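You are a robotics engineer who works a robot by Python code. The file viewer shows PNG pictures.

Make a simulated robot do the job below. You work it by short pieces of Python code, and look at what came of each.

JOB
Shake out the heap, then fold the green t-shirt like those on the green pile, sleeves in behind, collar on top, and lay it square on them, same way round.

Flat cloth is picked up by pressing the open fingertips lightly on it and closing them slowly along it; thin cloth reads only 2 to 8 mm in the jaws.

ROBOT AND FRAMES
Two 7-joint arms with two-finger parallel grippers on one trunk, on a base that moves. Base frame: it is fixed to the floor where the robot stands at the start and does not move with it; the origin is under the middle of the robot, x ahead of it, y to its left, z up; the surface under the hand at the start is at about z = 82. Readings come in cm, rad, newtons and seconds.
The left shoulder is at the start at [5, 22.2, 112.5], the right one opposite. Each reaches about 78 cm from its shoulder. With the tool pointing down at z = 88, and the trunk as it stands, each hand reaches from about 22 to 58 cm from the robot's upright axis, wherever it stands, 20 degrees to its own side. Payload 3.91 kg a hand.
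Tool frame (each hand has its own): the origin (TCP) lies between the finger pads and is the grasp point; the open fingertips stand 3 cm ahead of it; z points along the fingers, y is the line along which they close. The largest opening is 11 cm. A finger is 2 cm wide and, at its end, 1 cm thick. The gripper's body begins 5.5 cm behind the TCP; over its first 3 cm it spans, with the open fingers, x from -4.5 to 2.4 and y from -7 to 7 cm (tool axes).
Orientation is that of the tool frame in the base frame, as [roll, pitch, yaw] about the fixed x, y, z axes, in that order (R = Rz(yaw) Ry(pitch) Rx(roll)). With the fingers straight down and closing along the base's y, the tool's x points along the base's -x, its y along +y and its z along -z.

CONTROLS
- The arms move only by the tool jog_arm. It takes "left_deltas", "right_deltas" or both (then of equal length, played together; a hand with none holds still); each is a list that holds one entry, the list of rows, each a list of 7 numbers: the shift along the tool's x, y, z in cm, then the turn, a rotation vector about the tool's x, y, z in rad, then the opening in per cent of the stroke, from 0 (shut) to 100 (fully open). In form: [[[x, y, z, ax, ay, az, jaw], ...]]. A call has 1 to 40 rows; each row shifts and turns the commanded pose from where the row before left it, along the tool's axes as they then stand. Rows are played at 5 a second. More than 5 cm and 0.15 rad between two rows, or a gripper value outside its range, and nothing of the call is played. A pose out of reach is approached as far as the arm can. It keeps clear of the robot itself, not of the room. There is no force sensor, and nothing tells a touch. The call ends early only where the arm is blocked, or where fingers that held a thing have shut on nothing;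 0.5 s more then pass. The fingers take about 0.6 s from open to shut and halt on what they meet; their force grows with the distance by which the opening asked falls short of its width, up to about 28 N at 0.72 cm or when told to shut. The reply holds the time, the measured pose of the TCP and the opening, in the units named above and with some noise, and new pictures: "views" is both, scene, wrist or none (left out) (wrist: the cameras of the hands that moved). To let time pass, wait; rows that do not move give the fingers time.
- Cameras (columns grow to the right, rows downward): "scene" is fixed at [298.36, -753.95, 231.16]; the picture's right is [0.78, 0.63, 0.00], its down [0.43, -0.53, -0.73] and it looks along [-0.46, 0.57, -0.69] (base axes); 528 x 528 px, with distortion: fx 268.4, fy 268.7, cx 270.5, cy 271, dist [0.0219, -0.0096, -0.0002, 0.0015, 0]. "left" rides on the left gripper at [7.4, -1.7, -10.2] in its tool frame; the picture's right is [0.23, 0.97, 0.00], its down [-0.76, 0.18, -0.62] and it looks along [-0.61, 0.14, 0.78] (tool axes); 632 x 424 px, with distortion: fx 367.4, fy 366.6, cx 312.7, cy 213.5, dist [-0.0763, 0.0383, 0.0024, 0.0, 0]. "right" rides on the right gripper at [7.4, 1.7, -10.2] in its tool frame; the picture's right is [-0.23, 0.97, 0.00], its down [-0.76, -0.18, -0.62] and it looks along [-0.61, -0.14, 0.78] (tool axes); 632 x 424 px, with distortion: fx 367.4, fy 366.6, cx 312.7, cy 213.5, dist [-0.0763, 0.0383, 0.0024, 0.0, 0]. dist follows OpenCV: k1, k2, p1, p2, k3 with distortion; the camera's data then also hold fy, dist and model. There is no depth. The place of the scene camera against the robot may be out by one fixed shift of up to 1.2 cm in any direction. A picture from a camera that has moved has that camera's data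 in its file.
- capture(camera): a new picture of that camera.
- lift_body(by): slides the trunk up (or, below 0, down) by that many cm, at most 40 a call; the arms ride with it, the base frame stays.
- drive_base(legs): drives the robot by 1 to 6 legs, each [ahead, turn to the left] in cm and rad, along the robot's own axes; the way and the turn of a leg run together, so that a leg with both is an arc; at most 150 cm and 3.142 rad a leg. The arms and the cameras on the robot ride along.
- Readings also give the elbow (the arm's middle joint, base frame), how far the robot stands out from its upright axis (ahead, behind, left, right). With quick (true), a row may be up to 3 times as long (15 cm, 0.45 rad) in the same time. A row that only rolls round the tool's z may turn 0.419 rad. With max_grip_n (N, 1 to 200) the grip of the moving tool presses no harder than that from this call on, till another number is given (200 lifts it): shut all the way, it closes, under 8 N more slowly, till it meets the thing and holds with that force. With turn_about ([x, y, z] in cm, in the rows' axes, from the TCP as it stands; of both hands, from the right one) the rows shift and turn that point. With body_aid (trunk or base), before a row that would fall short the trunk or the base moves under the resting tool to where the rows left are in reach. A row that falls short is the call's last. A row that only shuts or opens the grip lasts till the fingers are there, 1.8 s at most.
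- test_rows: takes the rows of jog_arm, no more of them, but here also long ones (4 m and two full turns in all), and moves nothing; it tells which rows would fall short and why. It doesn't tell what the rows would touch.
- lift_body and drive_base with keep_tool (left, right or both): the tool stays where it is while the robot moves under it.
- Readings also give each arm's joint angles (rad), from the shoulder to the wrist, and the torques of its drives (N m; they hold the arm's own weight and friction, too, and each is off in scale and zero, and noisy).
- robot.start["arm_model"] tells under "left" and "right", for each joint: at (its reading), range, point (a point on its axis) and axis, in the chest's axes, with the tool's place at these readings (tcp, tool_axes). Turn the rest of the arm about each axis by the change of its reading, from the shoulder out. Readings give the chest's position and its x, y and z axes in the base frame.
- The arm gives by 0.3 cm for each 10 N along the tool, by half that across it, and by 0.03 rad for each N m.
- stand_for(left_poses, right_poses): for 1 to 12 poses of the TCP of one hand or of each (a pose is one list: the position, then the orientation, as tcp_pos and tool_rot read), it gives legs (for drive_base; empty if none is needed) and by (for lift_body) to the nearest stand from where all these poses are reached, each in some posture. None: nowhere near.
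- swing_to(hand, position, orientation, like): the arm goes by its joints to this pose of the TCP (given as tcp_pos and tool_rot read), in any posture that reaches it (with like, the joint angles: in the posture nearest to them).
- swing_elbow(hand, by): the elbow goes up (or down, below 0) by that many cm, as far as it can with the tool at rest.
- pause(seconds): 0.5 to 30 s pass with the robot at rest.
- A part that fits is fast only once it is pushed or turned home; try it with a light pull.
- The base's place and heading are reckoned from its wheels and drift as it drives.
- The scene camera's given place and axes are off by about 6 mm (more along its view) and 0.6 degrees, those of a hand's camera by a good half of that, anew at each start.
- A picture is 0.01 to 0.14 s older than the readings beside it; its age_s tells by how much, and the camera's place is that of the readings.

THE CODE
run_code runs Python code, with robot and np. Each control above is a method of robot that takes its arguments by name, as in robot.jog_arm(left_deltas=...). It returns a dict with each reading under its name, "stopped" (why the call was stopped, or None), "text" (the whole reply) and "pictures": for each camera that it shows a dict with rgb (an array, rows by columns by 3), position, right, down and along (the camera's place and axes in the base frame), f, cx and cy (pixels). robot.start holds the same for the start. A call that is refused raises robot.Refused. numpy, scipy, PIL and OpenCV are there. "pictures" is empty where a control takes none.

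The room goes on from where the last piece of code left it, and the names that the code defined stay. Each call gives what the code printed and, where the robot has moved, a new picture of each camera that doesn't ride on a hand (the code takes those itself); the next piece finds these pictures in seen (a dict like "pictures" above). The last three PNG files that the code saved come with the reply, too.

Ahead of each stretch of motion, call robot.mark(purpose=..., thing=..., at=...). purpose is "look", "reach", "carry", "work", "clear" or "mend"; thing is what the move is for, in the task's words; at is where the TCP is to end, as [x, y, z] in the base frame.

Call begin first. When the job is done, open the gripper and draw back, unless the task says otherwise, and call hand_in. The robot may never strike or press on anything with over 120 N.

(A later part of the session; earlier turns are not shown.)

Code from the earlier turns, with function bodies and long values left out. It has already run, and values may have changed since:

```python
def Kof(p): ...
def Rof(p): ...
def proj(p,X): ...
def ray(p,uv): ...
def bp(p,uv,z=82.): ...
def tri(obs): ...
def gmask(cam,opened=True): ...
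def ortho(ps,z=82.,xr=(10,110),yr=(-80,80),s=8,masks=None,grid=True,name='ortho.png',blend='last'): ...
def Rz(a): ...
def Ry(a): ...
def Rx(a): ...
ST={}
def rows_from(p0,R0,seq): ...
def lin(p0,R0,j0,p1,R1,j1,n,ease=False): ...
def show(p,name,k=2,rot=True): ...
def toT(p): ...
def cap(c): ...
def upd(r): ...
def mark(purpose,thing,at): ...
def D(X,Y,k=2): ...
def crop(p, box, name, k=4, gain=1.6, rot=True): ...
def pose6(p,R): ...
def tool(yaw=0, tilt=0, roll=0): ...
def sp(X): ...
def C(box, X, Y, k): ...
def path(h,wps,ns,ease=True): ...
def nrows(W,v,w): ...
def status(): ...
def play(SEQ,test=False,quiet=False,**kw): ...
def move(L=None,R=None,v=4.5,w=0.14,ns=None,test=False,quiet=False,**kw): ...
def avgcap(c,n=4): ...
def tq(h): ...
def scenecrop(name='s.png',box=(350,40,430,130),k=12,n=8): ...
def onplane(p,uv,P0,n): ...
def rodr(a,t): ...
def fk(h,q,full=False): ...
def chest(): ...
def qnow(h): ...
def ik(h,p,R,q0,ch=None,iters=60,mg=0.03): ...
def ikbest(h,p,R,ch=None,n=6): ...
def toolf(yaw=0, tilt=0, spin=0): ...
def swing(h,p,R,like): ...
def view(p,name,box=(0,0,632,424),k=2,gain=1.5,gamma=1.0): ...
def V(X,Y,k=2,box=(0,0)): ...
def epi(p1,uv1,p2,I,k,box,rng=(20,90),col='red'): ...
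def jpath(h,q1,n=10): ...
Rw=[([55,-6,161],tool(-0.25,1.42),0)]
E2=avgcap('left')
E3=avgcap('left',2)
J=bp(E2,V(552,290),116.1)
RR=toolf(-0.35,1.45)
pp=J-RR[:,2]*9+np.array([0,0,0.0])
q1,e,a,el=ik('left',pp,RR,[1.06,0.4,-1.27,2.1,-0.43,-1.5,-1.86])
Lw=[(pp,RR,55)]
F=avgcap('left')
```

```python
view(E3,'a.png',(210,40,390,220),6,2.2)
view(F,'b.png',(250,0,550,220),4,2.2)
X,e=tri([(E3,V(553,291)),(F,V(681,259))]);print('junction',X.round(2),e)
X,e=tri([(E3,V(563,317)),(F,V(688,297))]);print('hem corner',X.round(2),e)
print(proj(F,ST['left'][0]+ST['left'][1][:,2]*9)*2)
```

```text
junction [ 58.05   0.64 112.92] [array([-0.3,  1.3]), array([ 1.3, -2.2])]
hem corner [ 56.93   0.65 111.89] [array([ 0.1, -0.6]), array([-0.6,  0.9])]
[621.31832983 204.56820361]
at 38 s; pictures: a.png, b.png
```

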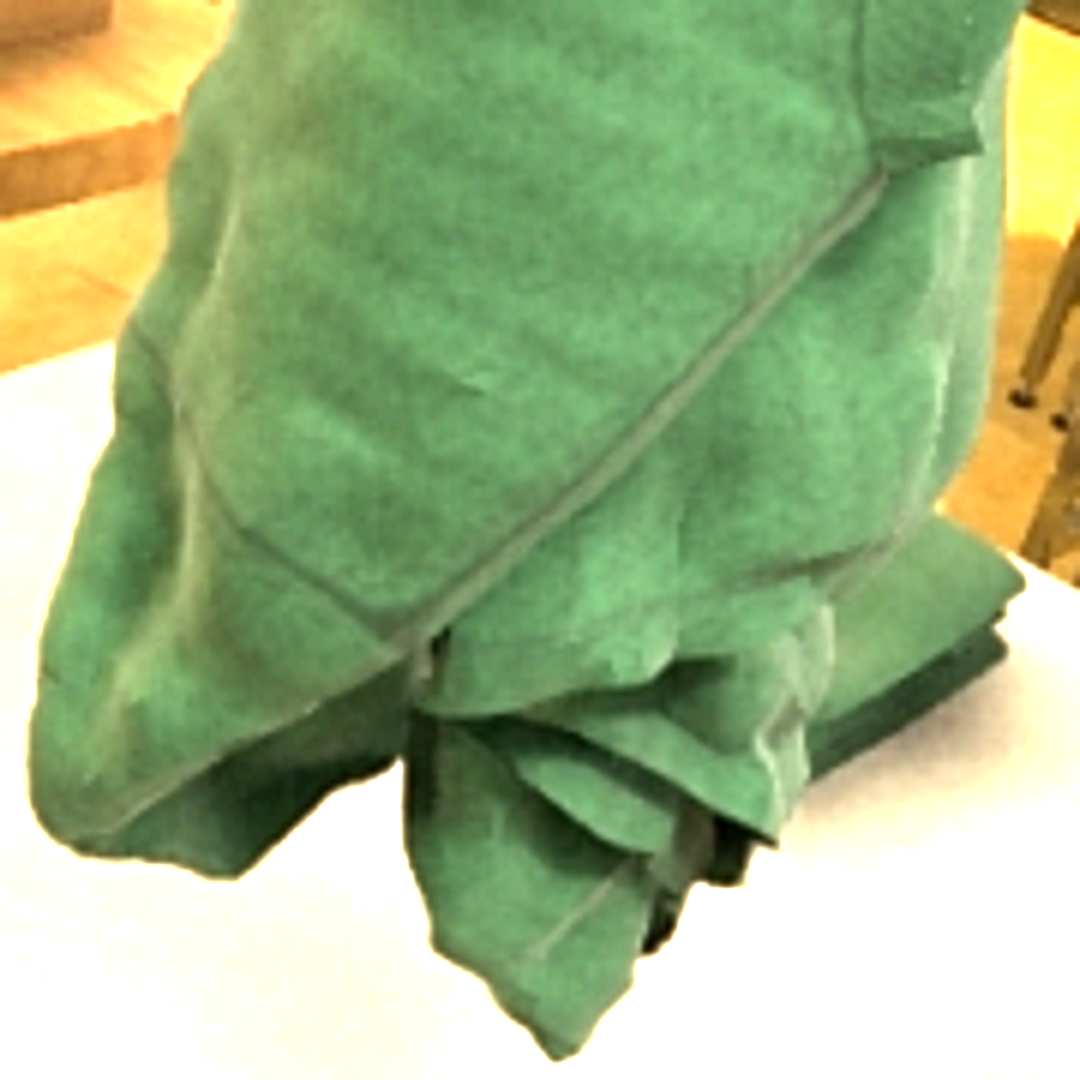

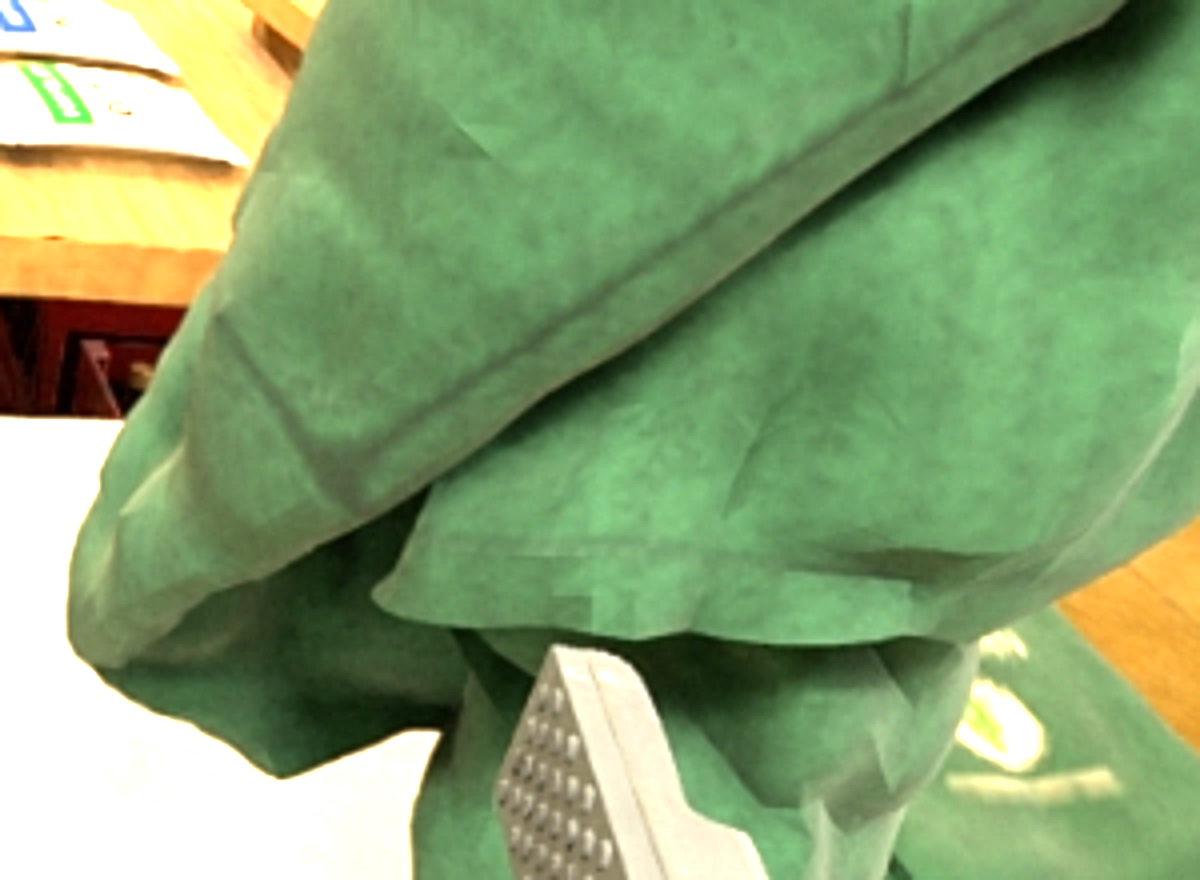

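```python
PT={}
for nm,a,b in [('junction',(385,635),(335,475)),('kink',(240,525),(225,320)),('collar seam',(872,160),(905,85)),('cuff top',(100,838),(120,665)),('cuff other',(235,877),(280,777)),('hem corner',(415,708),(373,597)),('hem notch',(640,680),(640,640)),('hem right',(815,582),(908,582))]:
    X,e=tri([(E3,V(*a,6,(210,40))),(F,V(*b,4,(250,0)))]); PT[nm]=X; print(nm,X.round(1),e)
```

```text
junction [ 57.7   1.7 113.8] [array([ 0.1, -0.5]), array([-0.5,  0.7])]
kink [ 60.9   2.7 114.9] [array([-0.1,  0.5]), array([ 0.5, -0.8])]
collar seam [ 52.8  -2.1 123.6] [array([-9.2, 12.7]), array([ 31.8, -28.8])]
cuff top [ 64.7   1.8 104. ] [array([ 0. , -0.3]), array([-0.2,  0.4])]
cuff other [ 64.5  -3.3 100.2] [array([0. , 0.1]), array([ 0. , -0.1])]
hem corner [ 57.6   0.3 111.4] [array([ 0. , -0.2]), array([-0.2,  0.3])]
hem notch [ 54.   -2.5 113.2] [array([ 0.2, -0.7]), array([-0.9,  1.1])]
hem right [ 51.8  -4.6 116. ] [array([ 0.3, -0.4]), array([-0.9,  0.6])]
at 38 s; pictures: none, as the robot has not moved
```

```python
RG=toolf(-0.25,1.5); G=np.array([57.6,2.5,113.9])
Lw=[(G-RG[:,2]*6,RG,36),(G,RG,36)]
t=move(L=Lw,test=True,ns=[3,3])
if 'every row' in t:
    mark('reach','green t-shirt (second shoulder)',G)
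    move(L=Lw,ns=[3,3])
    F2=avgcap('left',2); view(F2,'l.png',gain=1.8)
```

```text
6 rows: left hand would fall short: row 2, 3, 4, 5, 6 (row 2: joint 1, 2 at its end (1 is at the shoulder); short by 1.8 cm and 0.035 rad; another posture of the arm reaches the last pose; with body_aid the robot looks for a place from which the rows are in reach)
at 38 s; pictures: scene
```

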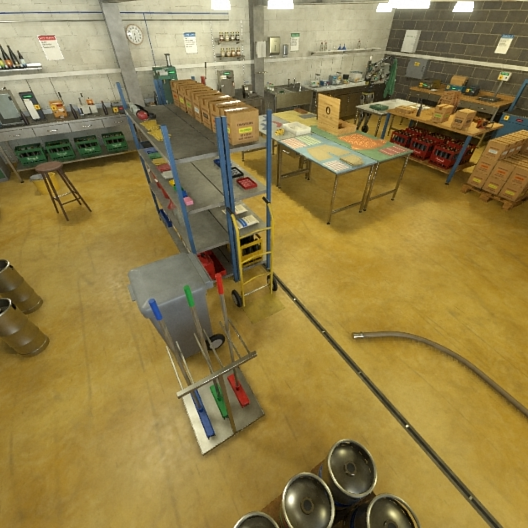

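```python
pp=G-RG[:,2]*8
q1,e,a,el=ik('left',pp,RG,[1.14,0.7,-1.29,2.2,-0.03,-1.19,-1.82]); print(q1.round(2),e,a,el.round(0)); jpath('left',q1,12)
```

```text
[ 1.07  0.61 -1.34  2.19 -0.25 -1.28 -1.77] 2.9417348844303596e-14 4.202252764483273e-16 [ 28.  37. 112.]
[ 47.1   7.6 117.2] [ 0.93 -0.34 -0.12] wrist [ 29.  14. 119.]
[ 50.2  17.9 120.5] [ 0.99 -0.11 -0.03] wrist [ 31.  20. 121.]
[ 50.5  27.6 122.9] [0.99 0.11 0.04] wrist [ 32.  26. 122.]
[ 49.2  35.8 123.4] [0.95 0.29 0.06] wrist [ 31.  30. 122.]
[ 47.4  41.4 121.7] [0.9  0.42 0.04] wrist [ 30.  33. 121.]
[ 46.3  44.  118.5] [ 0.87  0.49 -0.02] wrist [ 30.  35. 119.]
[ 46.4  43.3 114.6] [ 0.86  0.49 -0.1 ] wrist [ 30.  34. 116.]
[ 47.9  39.3 111.4] [ 0.89  0.43 -0.16] wrist [ 31.  31. 114.]
[ 49.9  32.6 109.8] [ 0.93  0.31 -0.19] wrist [ 32.  27. 113.]
[ 51.5  23.9 110.1] [ 0.97  0.14 -0.19] wrist [ 33.  21. 114.]
[ 51.7  14.2 111.9] [ 0.99 -0.05 -0.14] wrist [ 33.  15. 115.]
[ 49.9   4.5 114.5] [ 0.97 -0.25 -0.07] wrist [ 32.   9. 116.]
at 38 s; pictures: none, as the robot has not moved
```

```python
p,R=ST['right']
Rw=[(p+np.array([-5.8,3.9,3.2]),None,0)]; Lw=[(None,None,38)]
t=move(L=Lw,R=Rw,test=True,ns=[9])
if 'every row' in t:
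    mark('work','green t-shirt (bring shoulder to the left fingers)',Rw[0][0])
    move(L=Lw,R=Rw,ns=[9])
    upd(robot.pause(seconds=0.8))
    F2=avgcap('left',2); view(F2,'l.png',gain=1.8)
    print(proj(F2,PT['junction']+np.array([-5.8,3.9,3.2]))*2)
```

```text
9 rows: every row is in reach
left [ 47.16   7.55 117.19] z [ 0.93 -0.34 -0.11] y [-0.34 -0.94  0.  ] open 4.17 q [-0.98  2.56  0.77  2.37 -0.05 -1.23 -0.92] elb [ 28.  37. 137.]
right [ 49.19  -2.05 164.21] z [ 0.96 -0.24 -0.15] y [ 0.24  0.97 -0.  ] open 0.49 q [ 2.74 -0.15 -1.95  0.68 -1.62  1.35 -2.21] elb [ 17. -16. 150.]
base [-0.3  0.1] -0.015 chest z 123.5 out [52.0, 29.0, 44.0, 29.0] t 39.8 stopped None
[637.21427775 255.52279179]
at 41 s; pictures: scene, l.png
```

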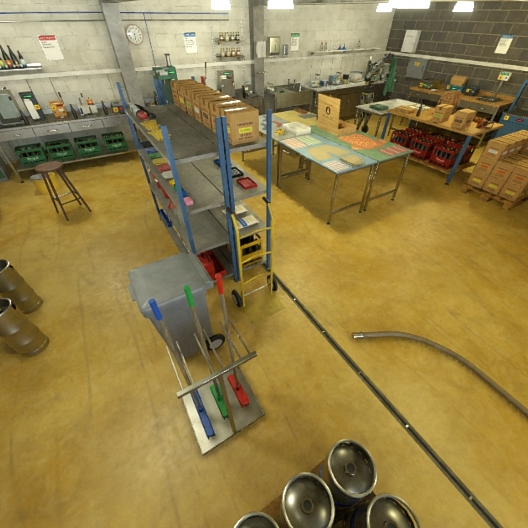

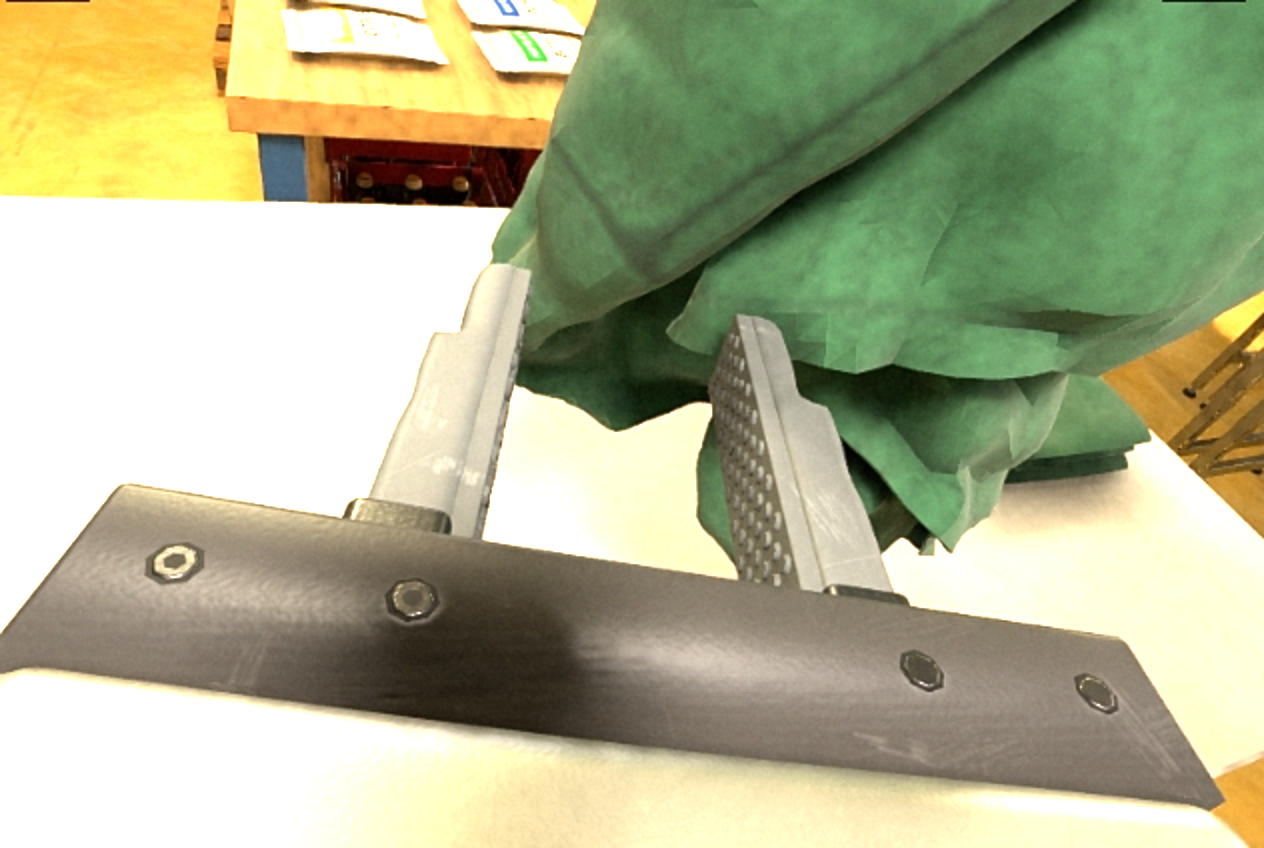

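```python
p,R=ST['left']
Lw=[(p+R@np.array([0,-0.7,1.2]),None,35),(p+R@np.array([0,-0.7,5.2]),None,35)]
t=move(L=Lw,test=True,ns=[1,4])
mark('reach','green t-shirt (second shoulder)',Lw[1][0])
if 'every row' in t: move(L=Lw,ns=[1,4])
else:
    pr=ST['right'][0]
    move(L=[(p+R@np.array([0,-0.7,0]),None,35),(None,None,35)],R=[(pr-R[:,2]*0.8,None,0),(pr-R[:,2]*5.2,None,0)],ns=[2,6])
F3=avgcap('left',2); view(F3,'l.png',gain=1.8)
```

```text
5 rows: every row is in reach
left [ 52.22   6.45 116.6 ] z [ 0.93 -0.34 -0.11] y [-0.34 -0.94  0.  ] open 3.87 q [-1.11  2.56  0.87  2.17 -0.06 -1.09 -1.  ] elb [ 29.  37. 134.]
right [ 49.19  -2.08 164.25] z [ 0.96 -0.24 -0.15] y [0.24 0.97 0.  ] open 0.49 q [ 2.74 -0.16 -1.95  0.67 -1.62  1.35 -2.21] elb [ 17. -16. 150.]
base [-0.3  0.1] -0.015 chest z 123.45 out [56.0, 29.0, 44.0, 29.0] t 42.5 stopped None
at 43 s; pictures: scene, l.png
```

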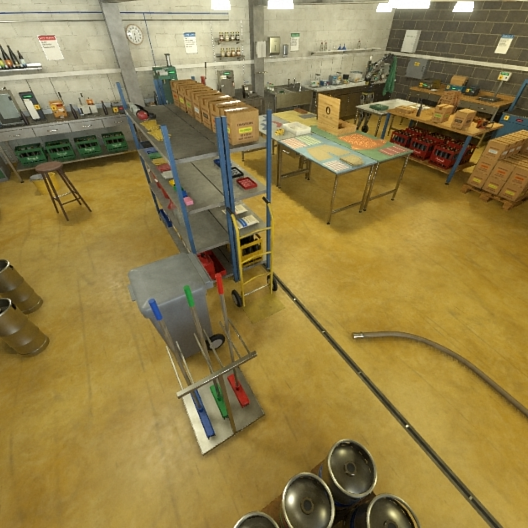

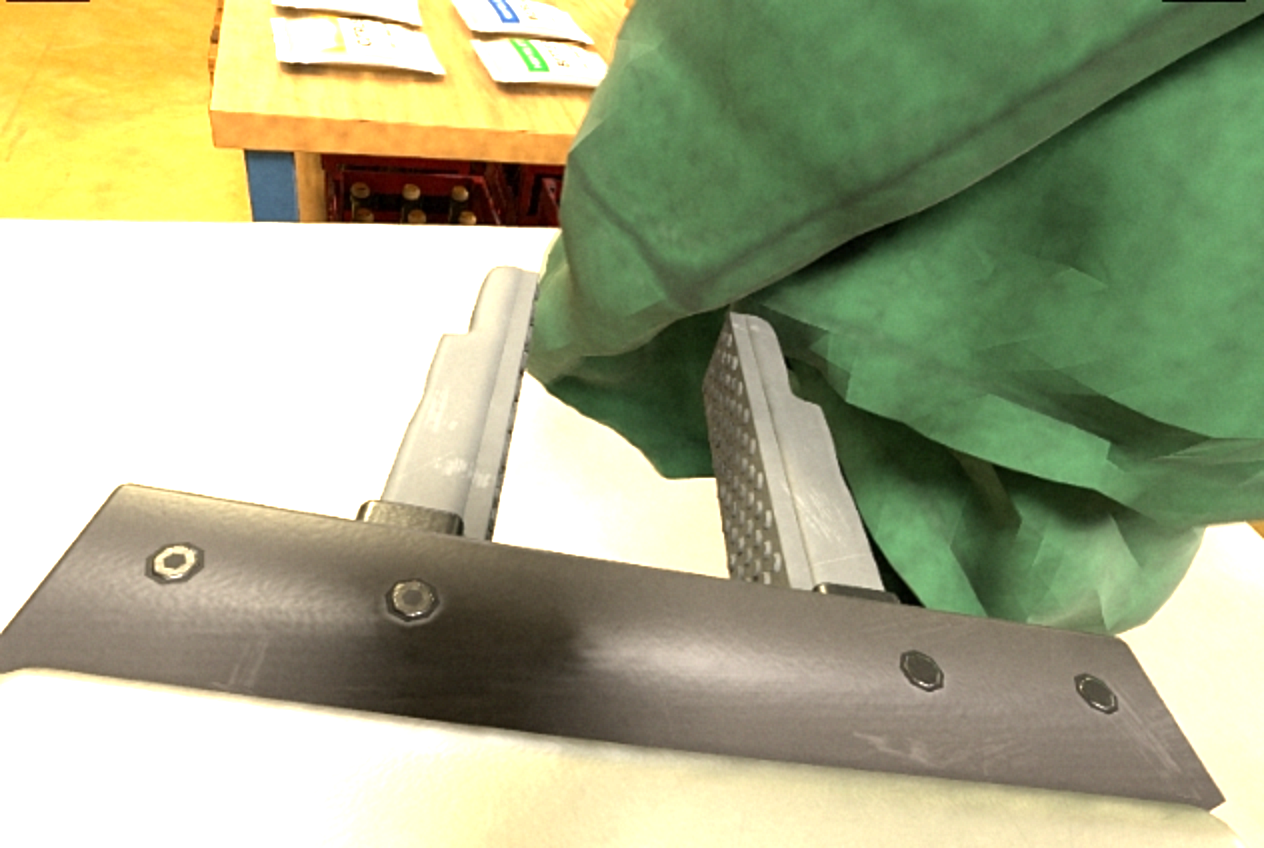

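```python
def intool(h,X): p,R=ST[h]; return (R.T@(np.asarray(X)-p)).round(2)
for z in (116.5,117,117.5,118): print(z,intool('left',bp(F3,V(680,290),z)),intool('left',bp(F3,V(572,168),z+1.1)))
print(intool('left',PT['junction']+np.array([-5.8,3.9,3.2])),intool('left',PT['kink']+np.array([-5.8,3.9,3.2])))
F4=avgcap('left',3); view(F4,'l.png',(200,40,480,260),4,2.2)
```

```text
116.5 [0.35 1.17 3.94] [ 1.7  -1.54  6.02]
117 [0.76 1.01 3.11] [ 2.08 -1.55  4.93]
117.5 [1.17 0.84 2.29] [ 2.46 -1.56  3.84]
118 [1.58 0.67 1.46] [ 2.84 -1.56  2.76]
[ 0.36  0.93 -0.07] [ 1.74 -1.16  2.45]
at 44 s; pictures: l.png
```

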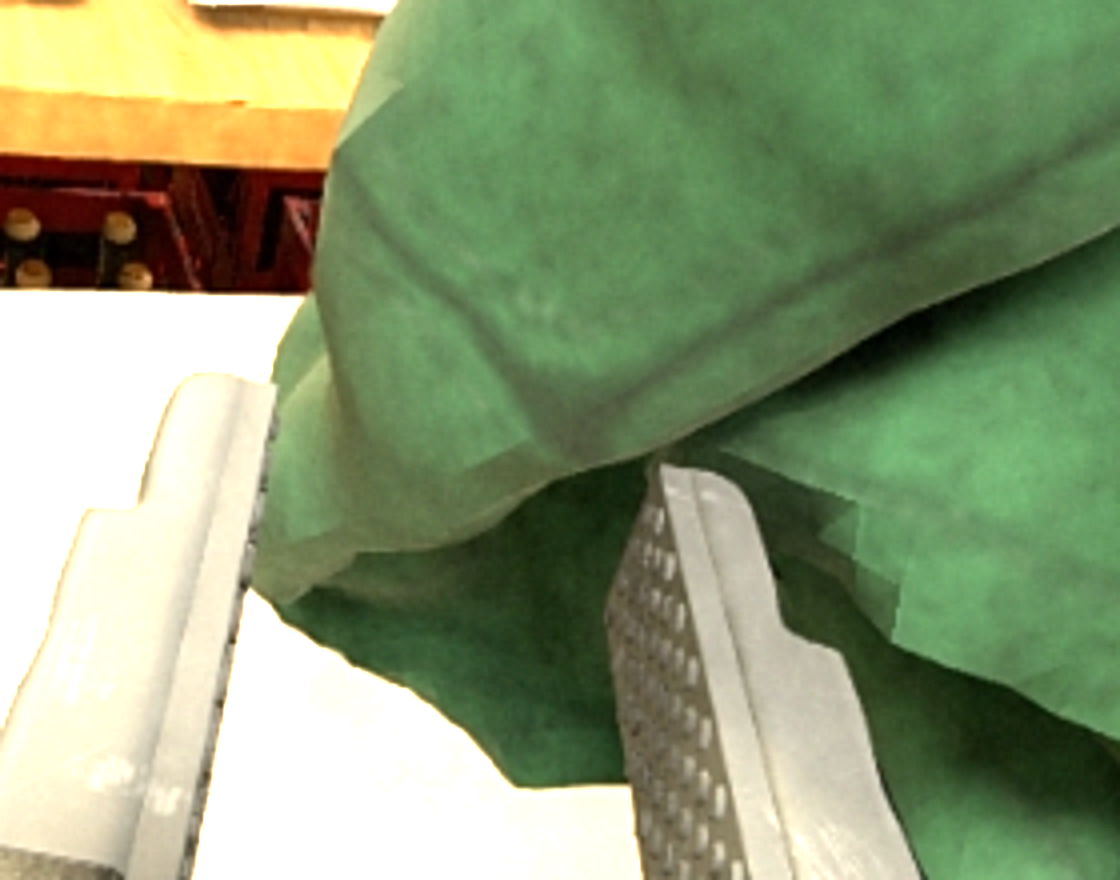

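```python
pl,Rl=ST['left']; pr,Rr=ST['right']
for dz in (1,2,3,4.2):
    print(dz,end=' '); move(L=[(pl-Rl[:,2]*2.5+[0,0,-dz],None,45)],ns=[3],test=True)
for d,tl in (([-3,1,3],1.42),([-4,1,4],1.42),([-4,1,3.5],1.6),([-6,2,4],1.5)):
    print(d,tl,end=' '); move(R=[(pr+d,tool(-0.25,tl),0)],ns=[3],test=True)
```

```text
1 3 rows: every row is in reach
2 3 rows: every row is in reach
3 3 rows: every row is in reach
4.2 3 rows: left hand would fall short: row 3 (row 3: joint 1, 2 at its end (1 is at the shoulder); short by 0.7 cm and 0.0 rad; another posture of the arm reaches the last pose; with body_aid the robot looks for a place from which the rows are in reach)
[-3, 1, 3] 1.42 3 rows: right hand would fall short: row 3 (row 3: the arm would meet the robot's body; short by 1.3 cm and 0.0 rad; no clear posture reaches the last pose from here; it does with the base 20.0 cm ahead and 0.0 to the left; it does with the tool turned by [-0.087, -0.175, 0.175] rad about the base axes; with body_aid the robot looks for a place from which the rows are in reach)
[-4, 1, 4] 1.42 3 rows: right hand would fall short: row 2, 3 (row 2: the arm would meet the robot's body; short by 2.1 cm and 0.0 rad; no clear posture reaches the last pose from here; it does with the base 20.0 cm ahead and 0.0 to the left; it does with the tool turned by [-0.087, -0.175, 0.175] rad about the base axes; with body_aid the robot looks for a place from which the rows are in reach)
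[-4, 1, 3.5] 1.6 3 rows: every row is in reach
[-6, 2, 4] 1.5 3 rows: right hand would fall short: row 3 (row 3: the arm would meet the robot's body; short by 1.4 cm and 0.017 rad; no clear posture reaches the last pose from here; it does with the base 10.0 cm ahead and 0.0 to the left; it does with the tool turned by [-0.087, -0.157, 0.192] rad about the base axes; with body_aid the robot looks for a place from which the rows are in reach)
at 44 s; pictures: scene
```

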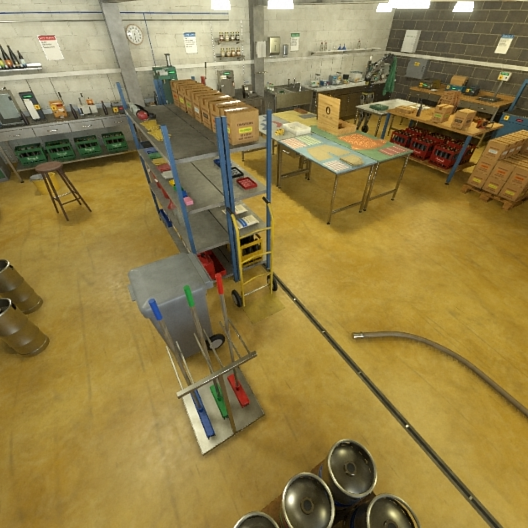

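```python
Lw=[(pl-Rl[:,2]*4+Rl[:,1]*0.3,None,48),(None,None,48)]
Rw=[(pr+[-0.5,0,1.5],tool(-0.25,1.5),0),(pr+[-3.5,1,3.5],tool(-0.25,1.6),0)]
t=move(L=Lw,R=Rw,ns=[3,4],test=True)
if 'every row' in t:
    mark('mend','green t-shirt (sleeve edge by the shoulder)',[51,7,116.6])
    move(L=Lw,R=Rw,ns=[3,4]); upd(robot.pause(seconds=0.8))
    F4=avgcap('left',2); view(F4,'l.png',gain=1.8)
```

```text
7 rows: every row is in reach
left [ 48.44   7.52 117.14] z [ 0.93 -0.34 -0.11] y [-0.34 -0.94 -0.  ] open 5.27 q [-1.06  2.51  0.85  2.32 -0.06 -1.18 -1.01] elb [ 28.  38. 134.]
right [ 45.66  -1.08 167.75] z [ 0.97 -0.25  0.03] y [ 0.25  0.97 -0.  ] open 0.49 q [ 2.82 -0.13 -1.92  0.79 -1.75  1.32 -2.11] elb [ 15. -17. 151.]
base [-0.3  0.1] -0.015 chest z 123.47 out [52.0, 29.0, 46.0, 29.0] t 45.4 stopped None
at 47 s; pictures: scene, l.png
```

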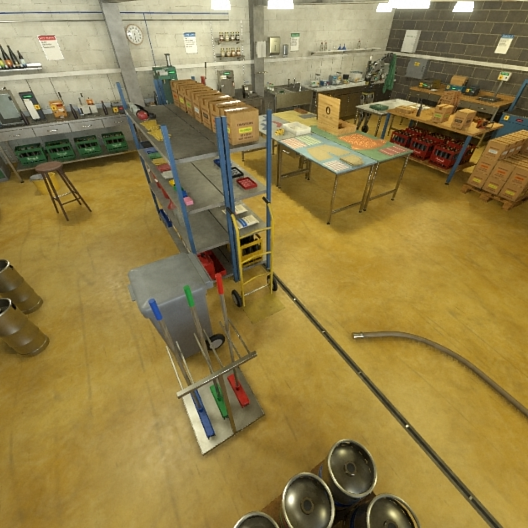

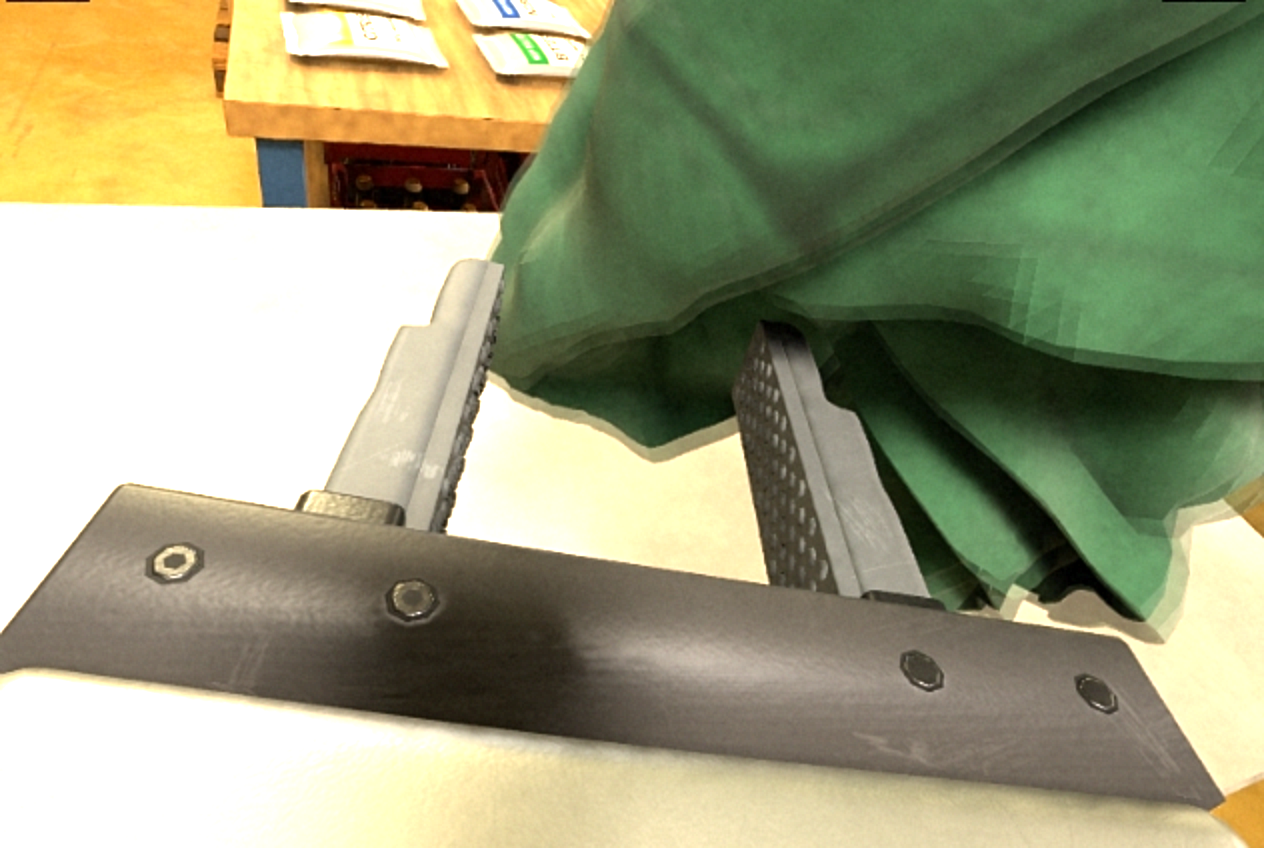

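```python
pl,Rl=ST['left']
Lw=[(pl+Rl@np.array([0,0.2,3.6]),None,48)]
t=move(L=Lw,ns=[3],test=True)
if 'every row' in t:
    mark('reach','green t-shirt (sleeve edge by the shoulder)',Lw[0][0])
    move(L=Lw,ns=[3])
    F4=cap('left'); view(F4,'l.png',gain=1.8)
```

```text
3 rows: every row is in reach
left [ 51.8    6.13 116.65] z [ 0.93 -0.34 -0.12] y [-0.34 -0.94  0.  ] open 5.27 q [-1.12  2.56  0.9   2.18 -0.05 -1.11 -1.02] elb [ 29.  37. 134.]
right [ 45.77  -1.02 167.7 ] z [ 0.97 -0.25  0.03] y [ 0.25  0.97 -0.  ] open 0.49 q [ 2.82 -0.13 -1.92  0.79 -1.75  1.32 -2.11] elb [ 15. -17. 151.]
base [-0.3  0.1] -0.015 chest z 123.51 out [56.0, 29.0, 44.0, 29.0] t 48.8 stopped None
at 49 s; pictures: scene, l.png
```

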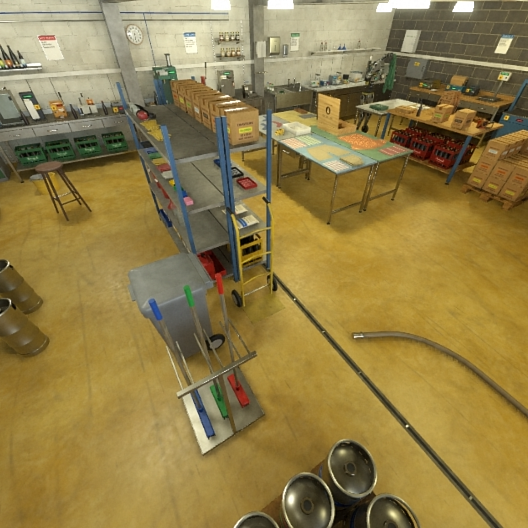

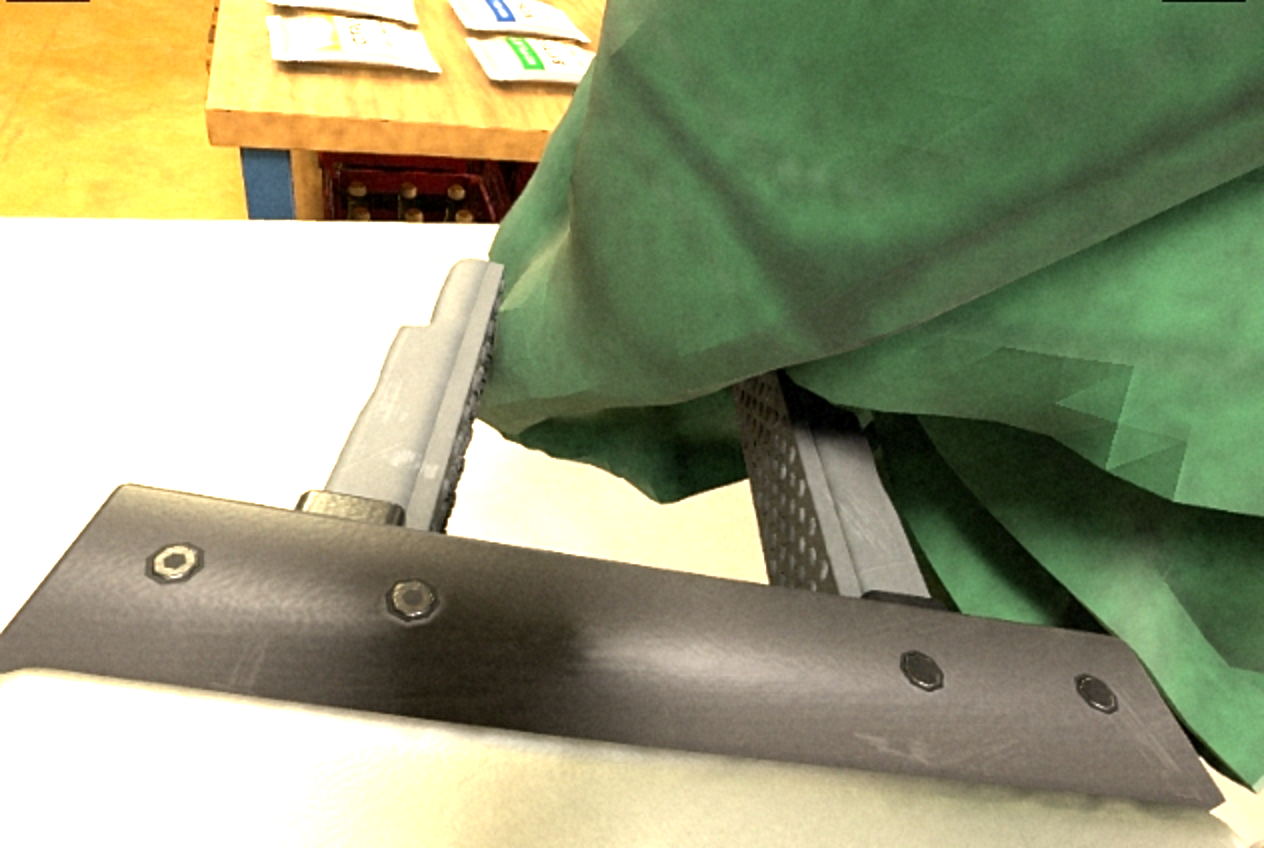

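```python
move(L=[(None,None,0)],ns=[2])
F5=cap('left'); view(F5,'l.png',gain=1.8)
```

```text
left [ 51.77   6.12 116.65] z [ 0.93 -0.34 -0.11] y [-0.34 -0.94  0.  ] open 0.26 q [-1.12  2.56  0.9   2.18 -0.05 -1.11 -1.02] elb [ 29.  37. 134.]
right [ 45.74  -1.01 167.7 ] z [ 0.97 -0.25  0.03] y [ 0.25  0.97 -0.  ] open 0.49 q [ 2.82 -0.13 -1.92  0.79 -1.75  1.32 -2.11] elb [ 15. -17. 151.]
base [-0.3  0.1] -0.015 chest z 123.51 out [55.0, 29.0, 44.0, 29.0] t 50.6 stopped None
at 51 s; pictures: scene, l.png
```

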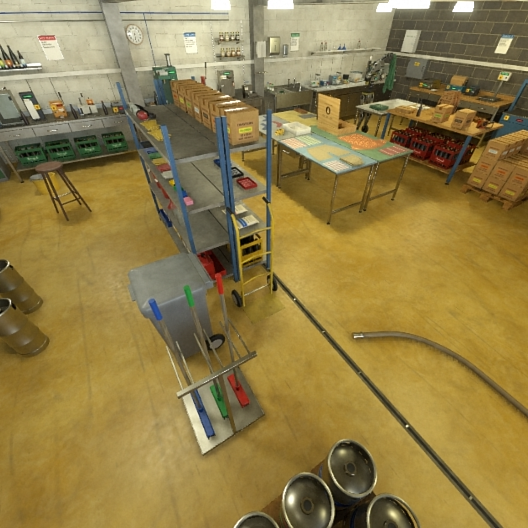

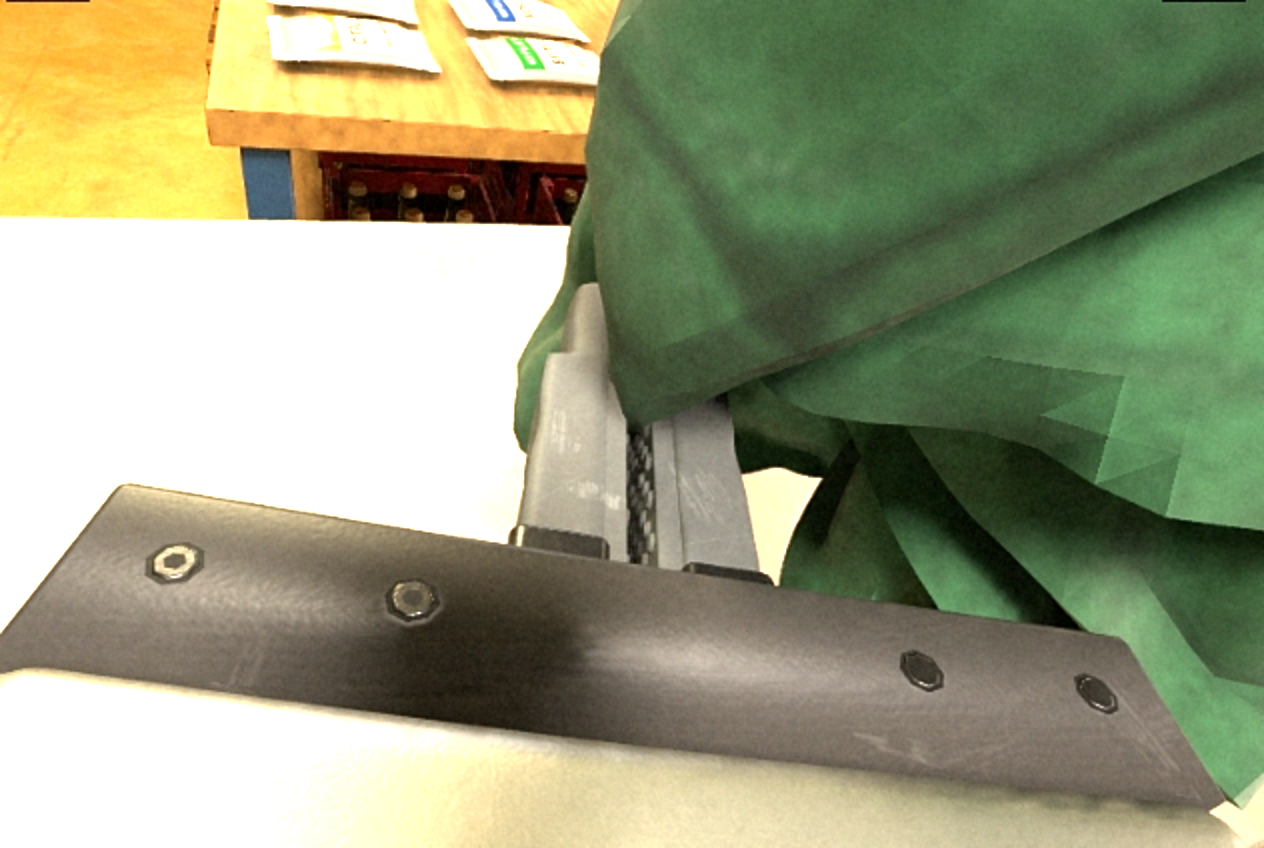

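```python
print('bottom tip',tri([(E3,V(608,431)),(F,V(778,540))]))
Lw=[([47,15,121],toolf(-0.6,1.45),0),([42,22,126],toolf(-0.95,1.45),0)]
Rw=[([47,-8,163],tool(-0.15,1.45),0),([47,-11,158],tool(-0.1,1.35),0)]
t=move(L=Lw,R=Rw,v=3,w=0.1,test=True)
if 'every row' in t:
    mark('work','green t-shirt (open it out between the hands)',Lw[-1][0])
    move(L=Lw,R=Rw,v=3,w=0.1)
    G1=[cap('left'),cap('right')]; view(G1[0],'l.png',gain=1.6); scenecrop()
```

```text
bottom tip (array([ 57.45655731, -11.0296872 ,  94.10735861]), [array([-0.1, -0.5]), array([-0.2,  0.8])])
8 rows: every row is in reach
left [ 41.93  21.97 126.05] z [ 0.58 -0.8  -0.13] y [-0.81 -0.59  0.  ] open 0.26 q [ 0.34  1.75 -0.25  2.2  -0.1   0.37 -1.3 ] elb [  6.  52. 129.]
right [ 46.98 -10.94 157.97] z [ 0.97 -0.1  -0.22] y [0.11 0.99 0.  ] open 0.49 q [ 2.68  0.39 -1.7   1.41 -1.81  1.4  -2.06] elb [ 17. -32. 149.]
base [-0.3  0.1] -0.015 chest z 123.51 out [50.0, 29.0, 58.0, 38.0] t 53.6 stopped None
at 56 s; pictures: scene, l.png, s.png
```

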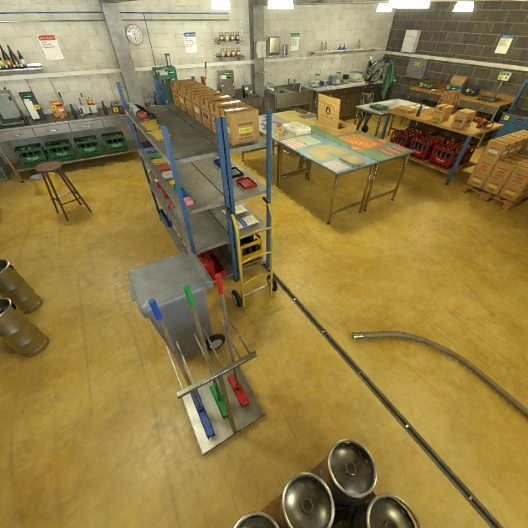

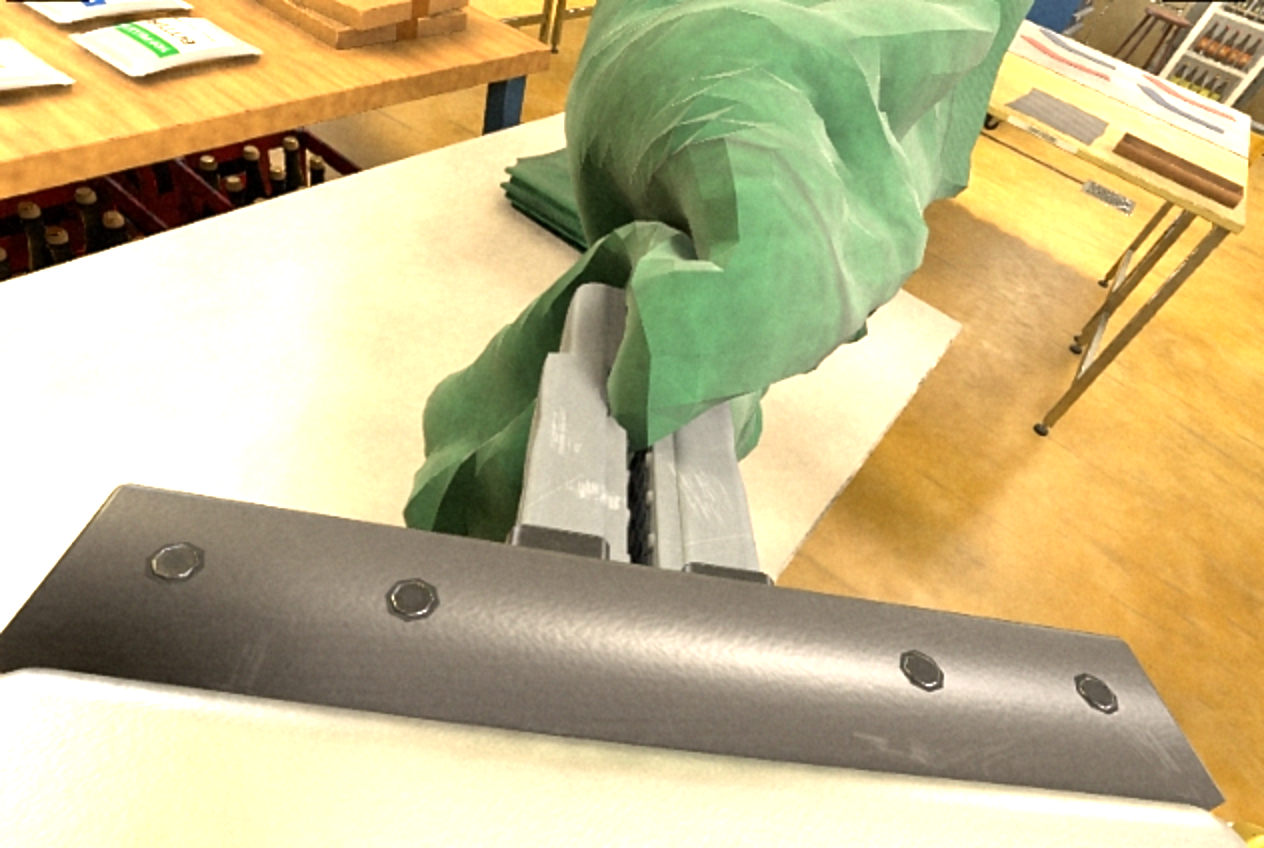

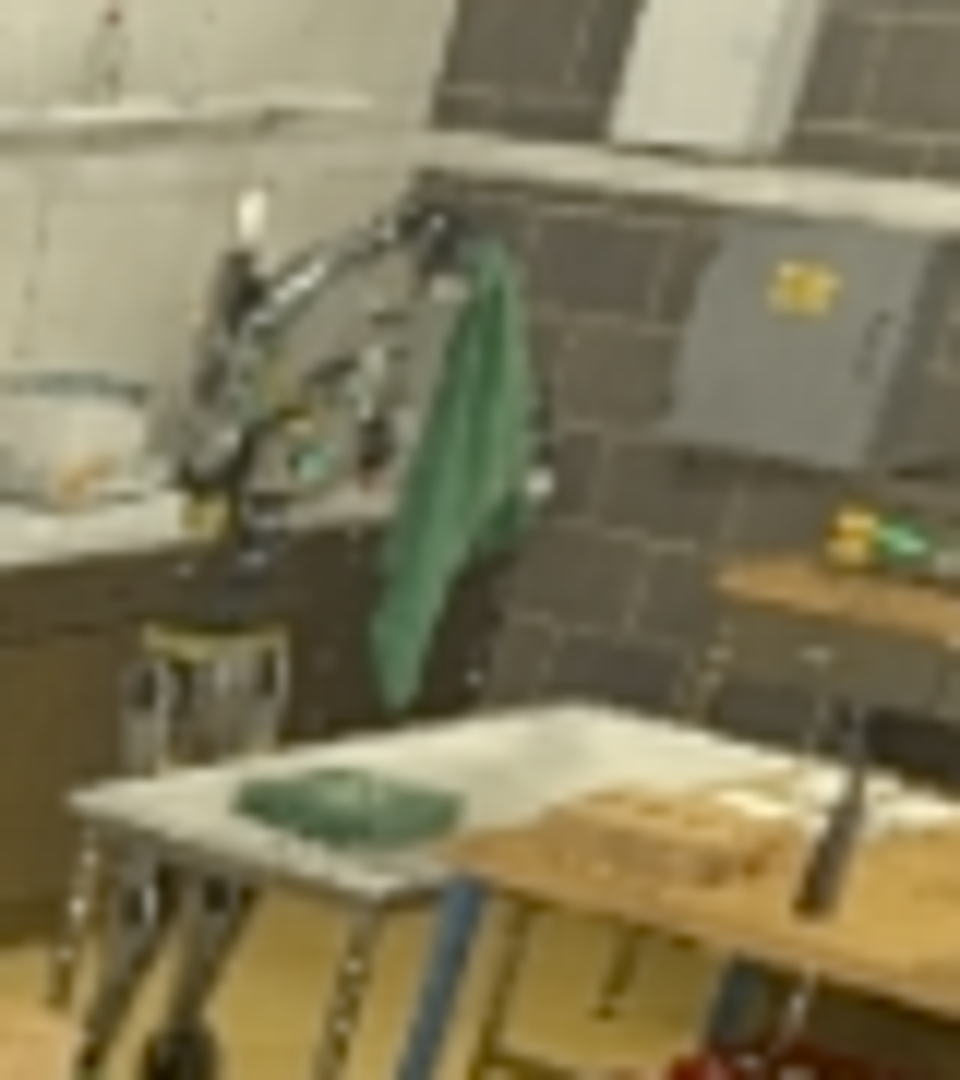

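```python
pp=np.array([52,23,126.]);RR=toolf(-0.7,1.3,-0.4)
for s in ([0.9,1.1,-0.9,1.8,-0.1,0.1,-1.0],[1.2,1.0,-1.2,1.8,-0.1,-0.3,-1.0]):
    q1,e,a,el=ik('left',pp,RR,s); print(q1.round(2),e,a,el.round(0))
jpath('left',q1,8)
```

```text
[ 1.87  1.33 -1.66  1.96 -1.32  0.44  0.29] 2.1431618279190542e-14 6.336777352865403e-16 [ 14.  50. 126.]
[ 2.1   1.32 -1.92  1.96 -1.24  0.38  0.25] 8.248590975149166e-15 1.646545326672787e-16 [ 14.  50. 128.]
[ 41.9  22.  126.1] [ 0.58 -0.8  -0.13] wrist [ 31.  37. 129.]
[ 43.1  23.9 125.8] [ 0.62 -0.77 -0.11] wrist [ 31.  39. 128.]
[ 44.3  24.7 125.4] [ 0.65 -0.75 -0.11] wrist [ 32.  39. 127.]
[ 45.7  24.6 124.9] [ 0.66 -0.74 -0.12] wrist [ 33.  39. 127.]
[ 47.2  24.  124.7] [ 0.67 -0.73 -0.14] wrist [ 35.  38. 127.]
[ 48.8  23.2 124.7] [ 0.68 -0.72 -0.18] wrist [ 36.  37. 128.]
[ 50.4  22.7 125.1] [ 0.7  -0.68 -0.22] wrist [ 37.  36. 129.]
[ 52.  23. 126.] [ 0.74 -0.62 -0.27] wrist [ 38.  35. 131.]
at 56 s; pictures: none, as the robot has not moved
```

```python
mark('work','green t-shirt (lay the hem corner clear)',[62,-3,128])
swing('left',pp,RR,ik('left',pp,RR,[1.5,1.2,-1.4,1.9,-1.2,0.4,0.2])[0])
Rw=[([47,-13,149],tool(-0.05,1.25),0),([57,-8,136],tool(0.05,1.05),0),([63,-4,127],tool(0.1,0.9),0)]
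Lw=[([52,21,122],toolf(-0.65,1.25,-0.5),0),([53,20,118],toolf(-0.6,1.2,-0.6),0),([54,19,115],toolf(-0.55,1.15,-0.7),0)]
t=move(L=Lw,R=Rw,v=3.5,w=0.1,test=True)
if 'every row' in t:
    move(L=Lw,R=Rw,v=3.5,w=0.1)
    G1=[cap('left'),cap('right')]; view(G1[0],'l.png',gain=1.6); crop(G1[1],(0,0,1264,848),'r.png',2,1.5); scenecrop()
```

```text
left [ 52.05  23.   125.93] z [ 0.74 -0.62 -0.27] y [-0.51 -0.77  0.37] open 0.26 q [ 1.5   1.32 -1.23  1.96 -1.42  0.52  0.33] elb [ 15.  50. 124.]
right [ 46.99 -10.96 158.  ] z [ 0.97 -0.1  -0.22] y [0.11 0.99 0.  ] open 0.49 q [ 2.68  0.4  -1.7   1.41 -1.81  1.4  -2.05] elb [ 18. -32. 149.]
base [-0.3  0.1] -0.015 chest z 123.71 out [55.0, 29.0, 57.0, 38.0] t 59.3 stopped None
12 rows: every row is in reach
left [ 53.89  18.91 115.07] z [ 0.78 -0.48 -0.41] y [-0.17 -0.79  0.59] open 0.26 q [ 1.36  1.16 -1.35  2.03 -2.17  0.58  1.3 ] elb [ 19.  49. 121.]
right [ 63.    -3.93 127.08] z [ 0.78  0.08 -0.62] y [-0.1   0.99  0.  ] open 0.49 q [ 2.08  0.26 -1.84  1.3  -1.83  1.05 -2.07] elb [ 30. -28. 137.]
base [-0.3  0.1] -0.015 chest z 123.47 out [66.0, 29.0, 55.0, 35.0] t 62.8 stopped None
at 66 s; pictures: scene, l.png, r.png, s.png
```

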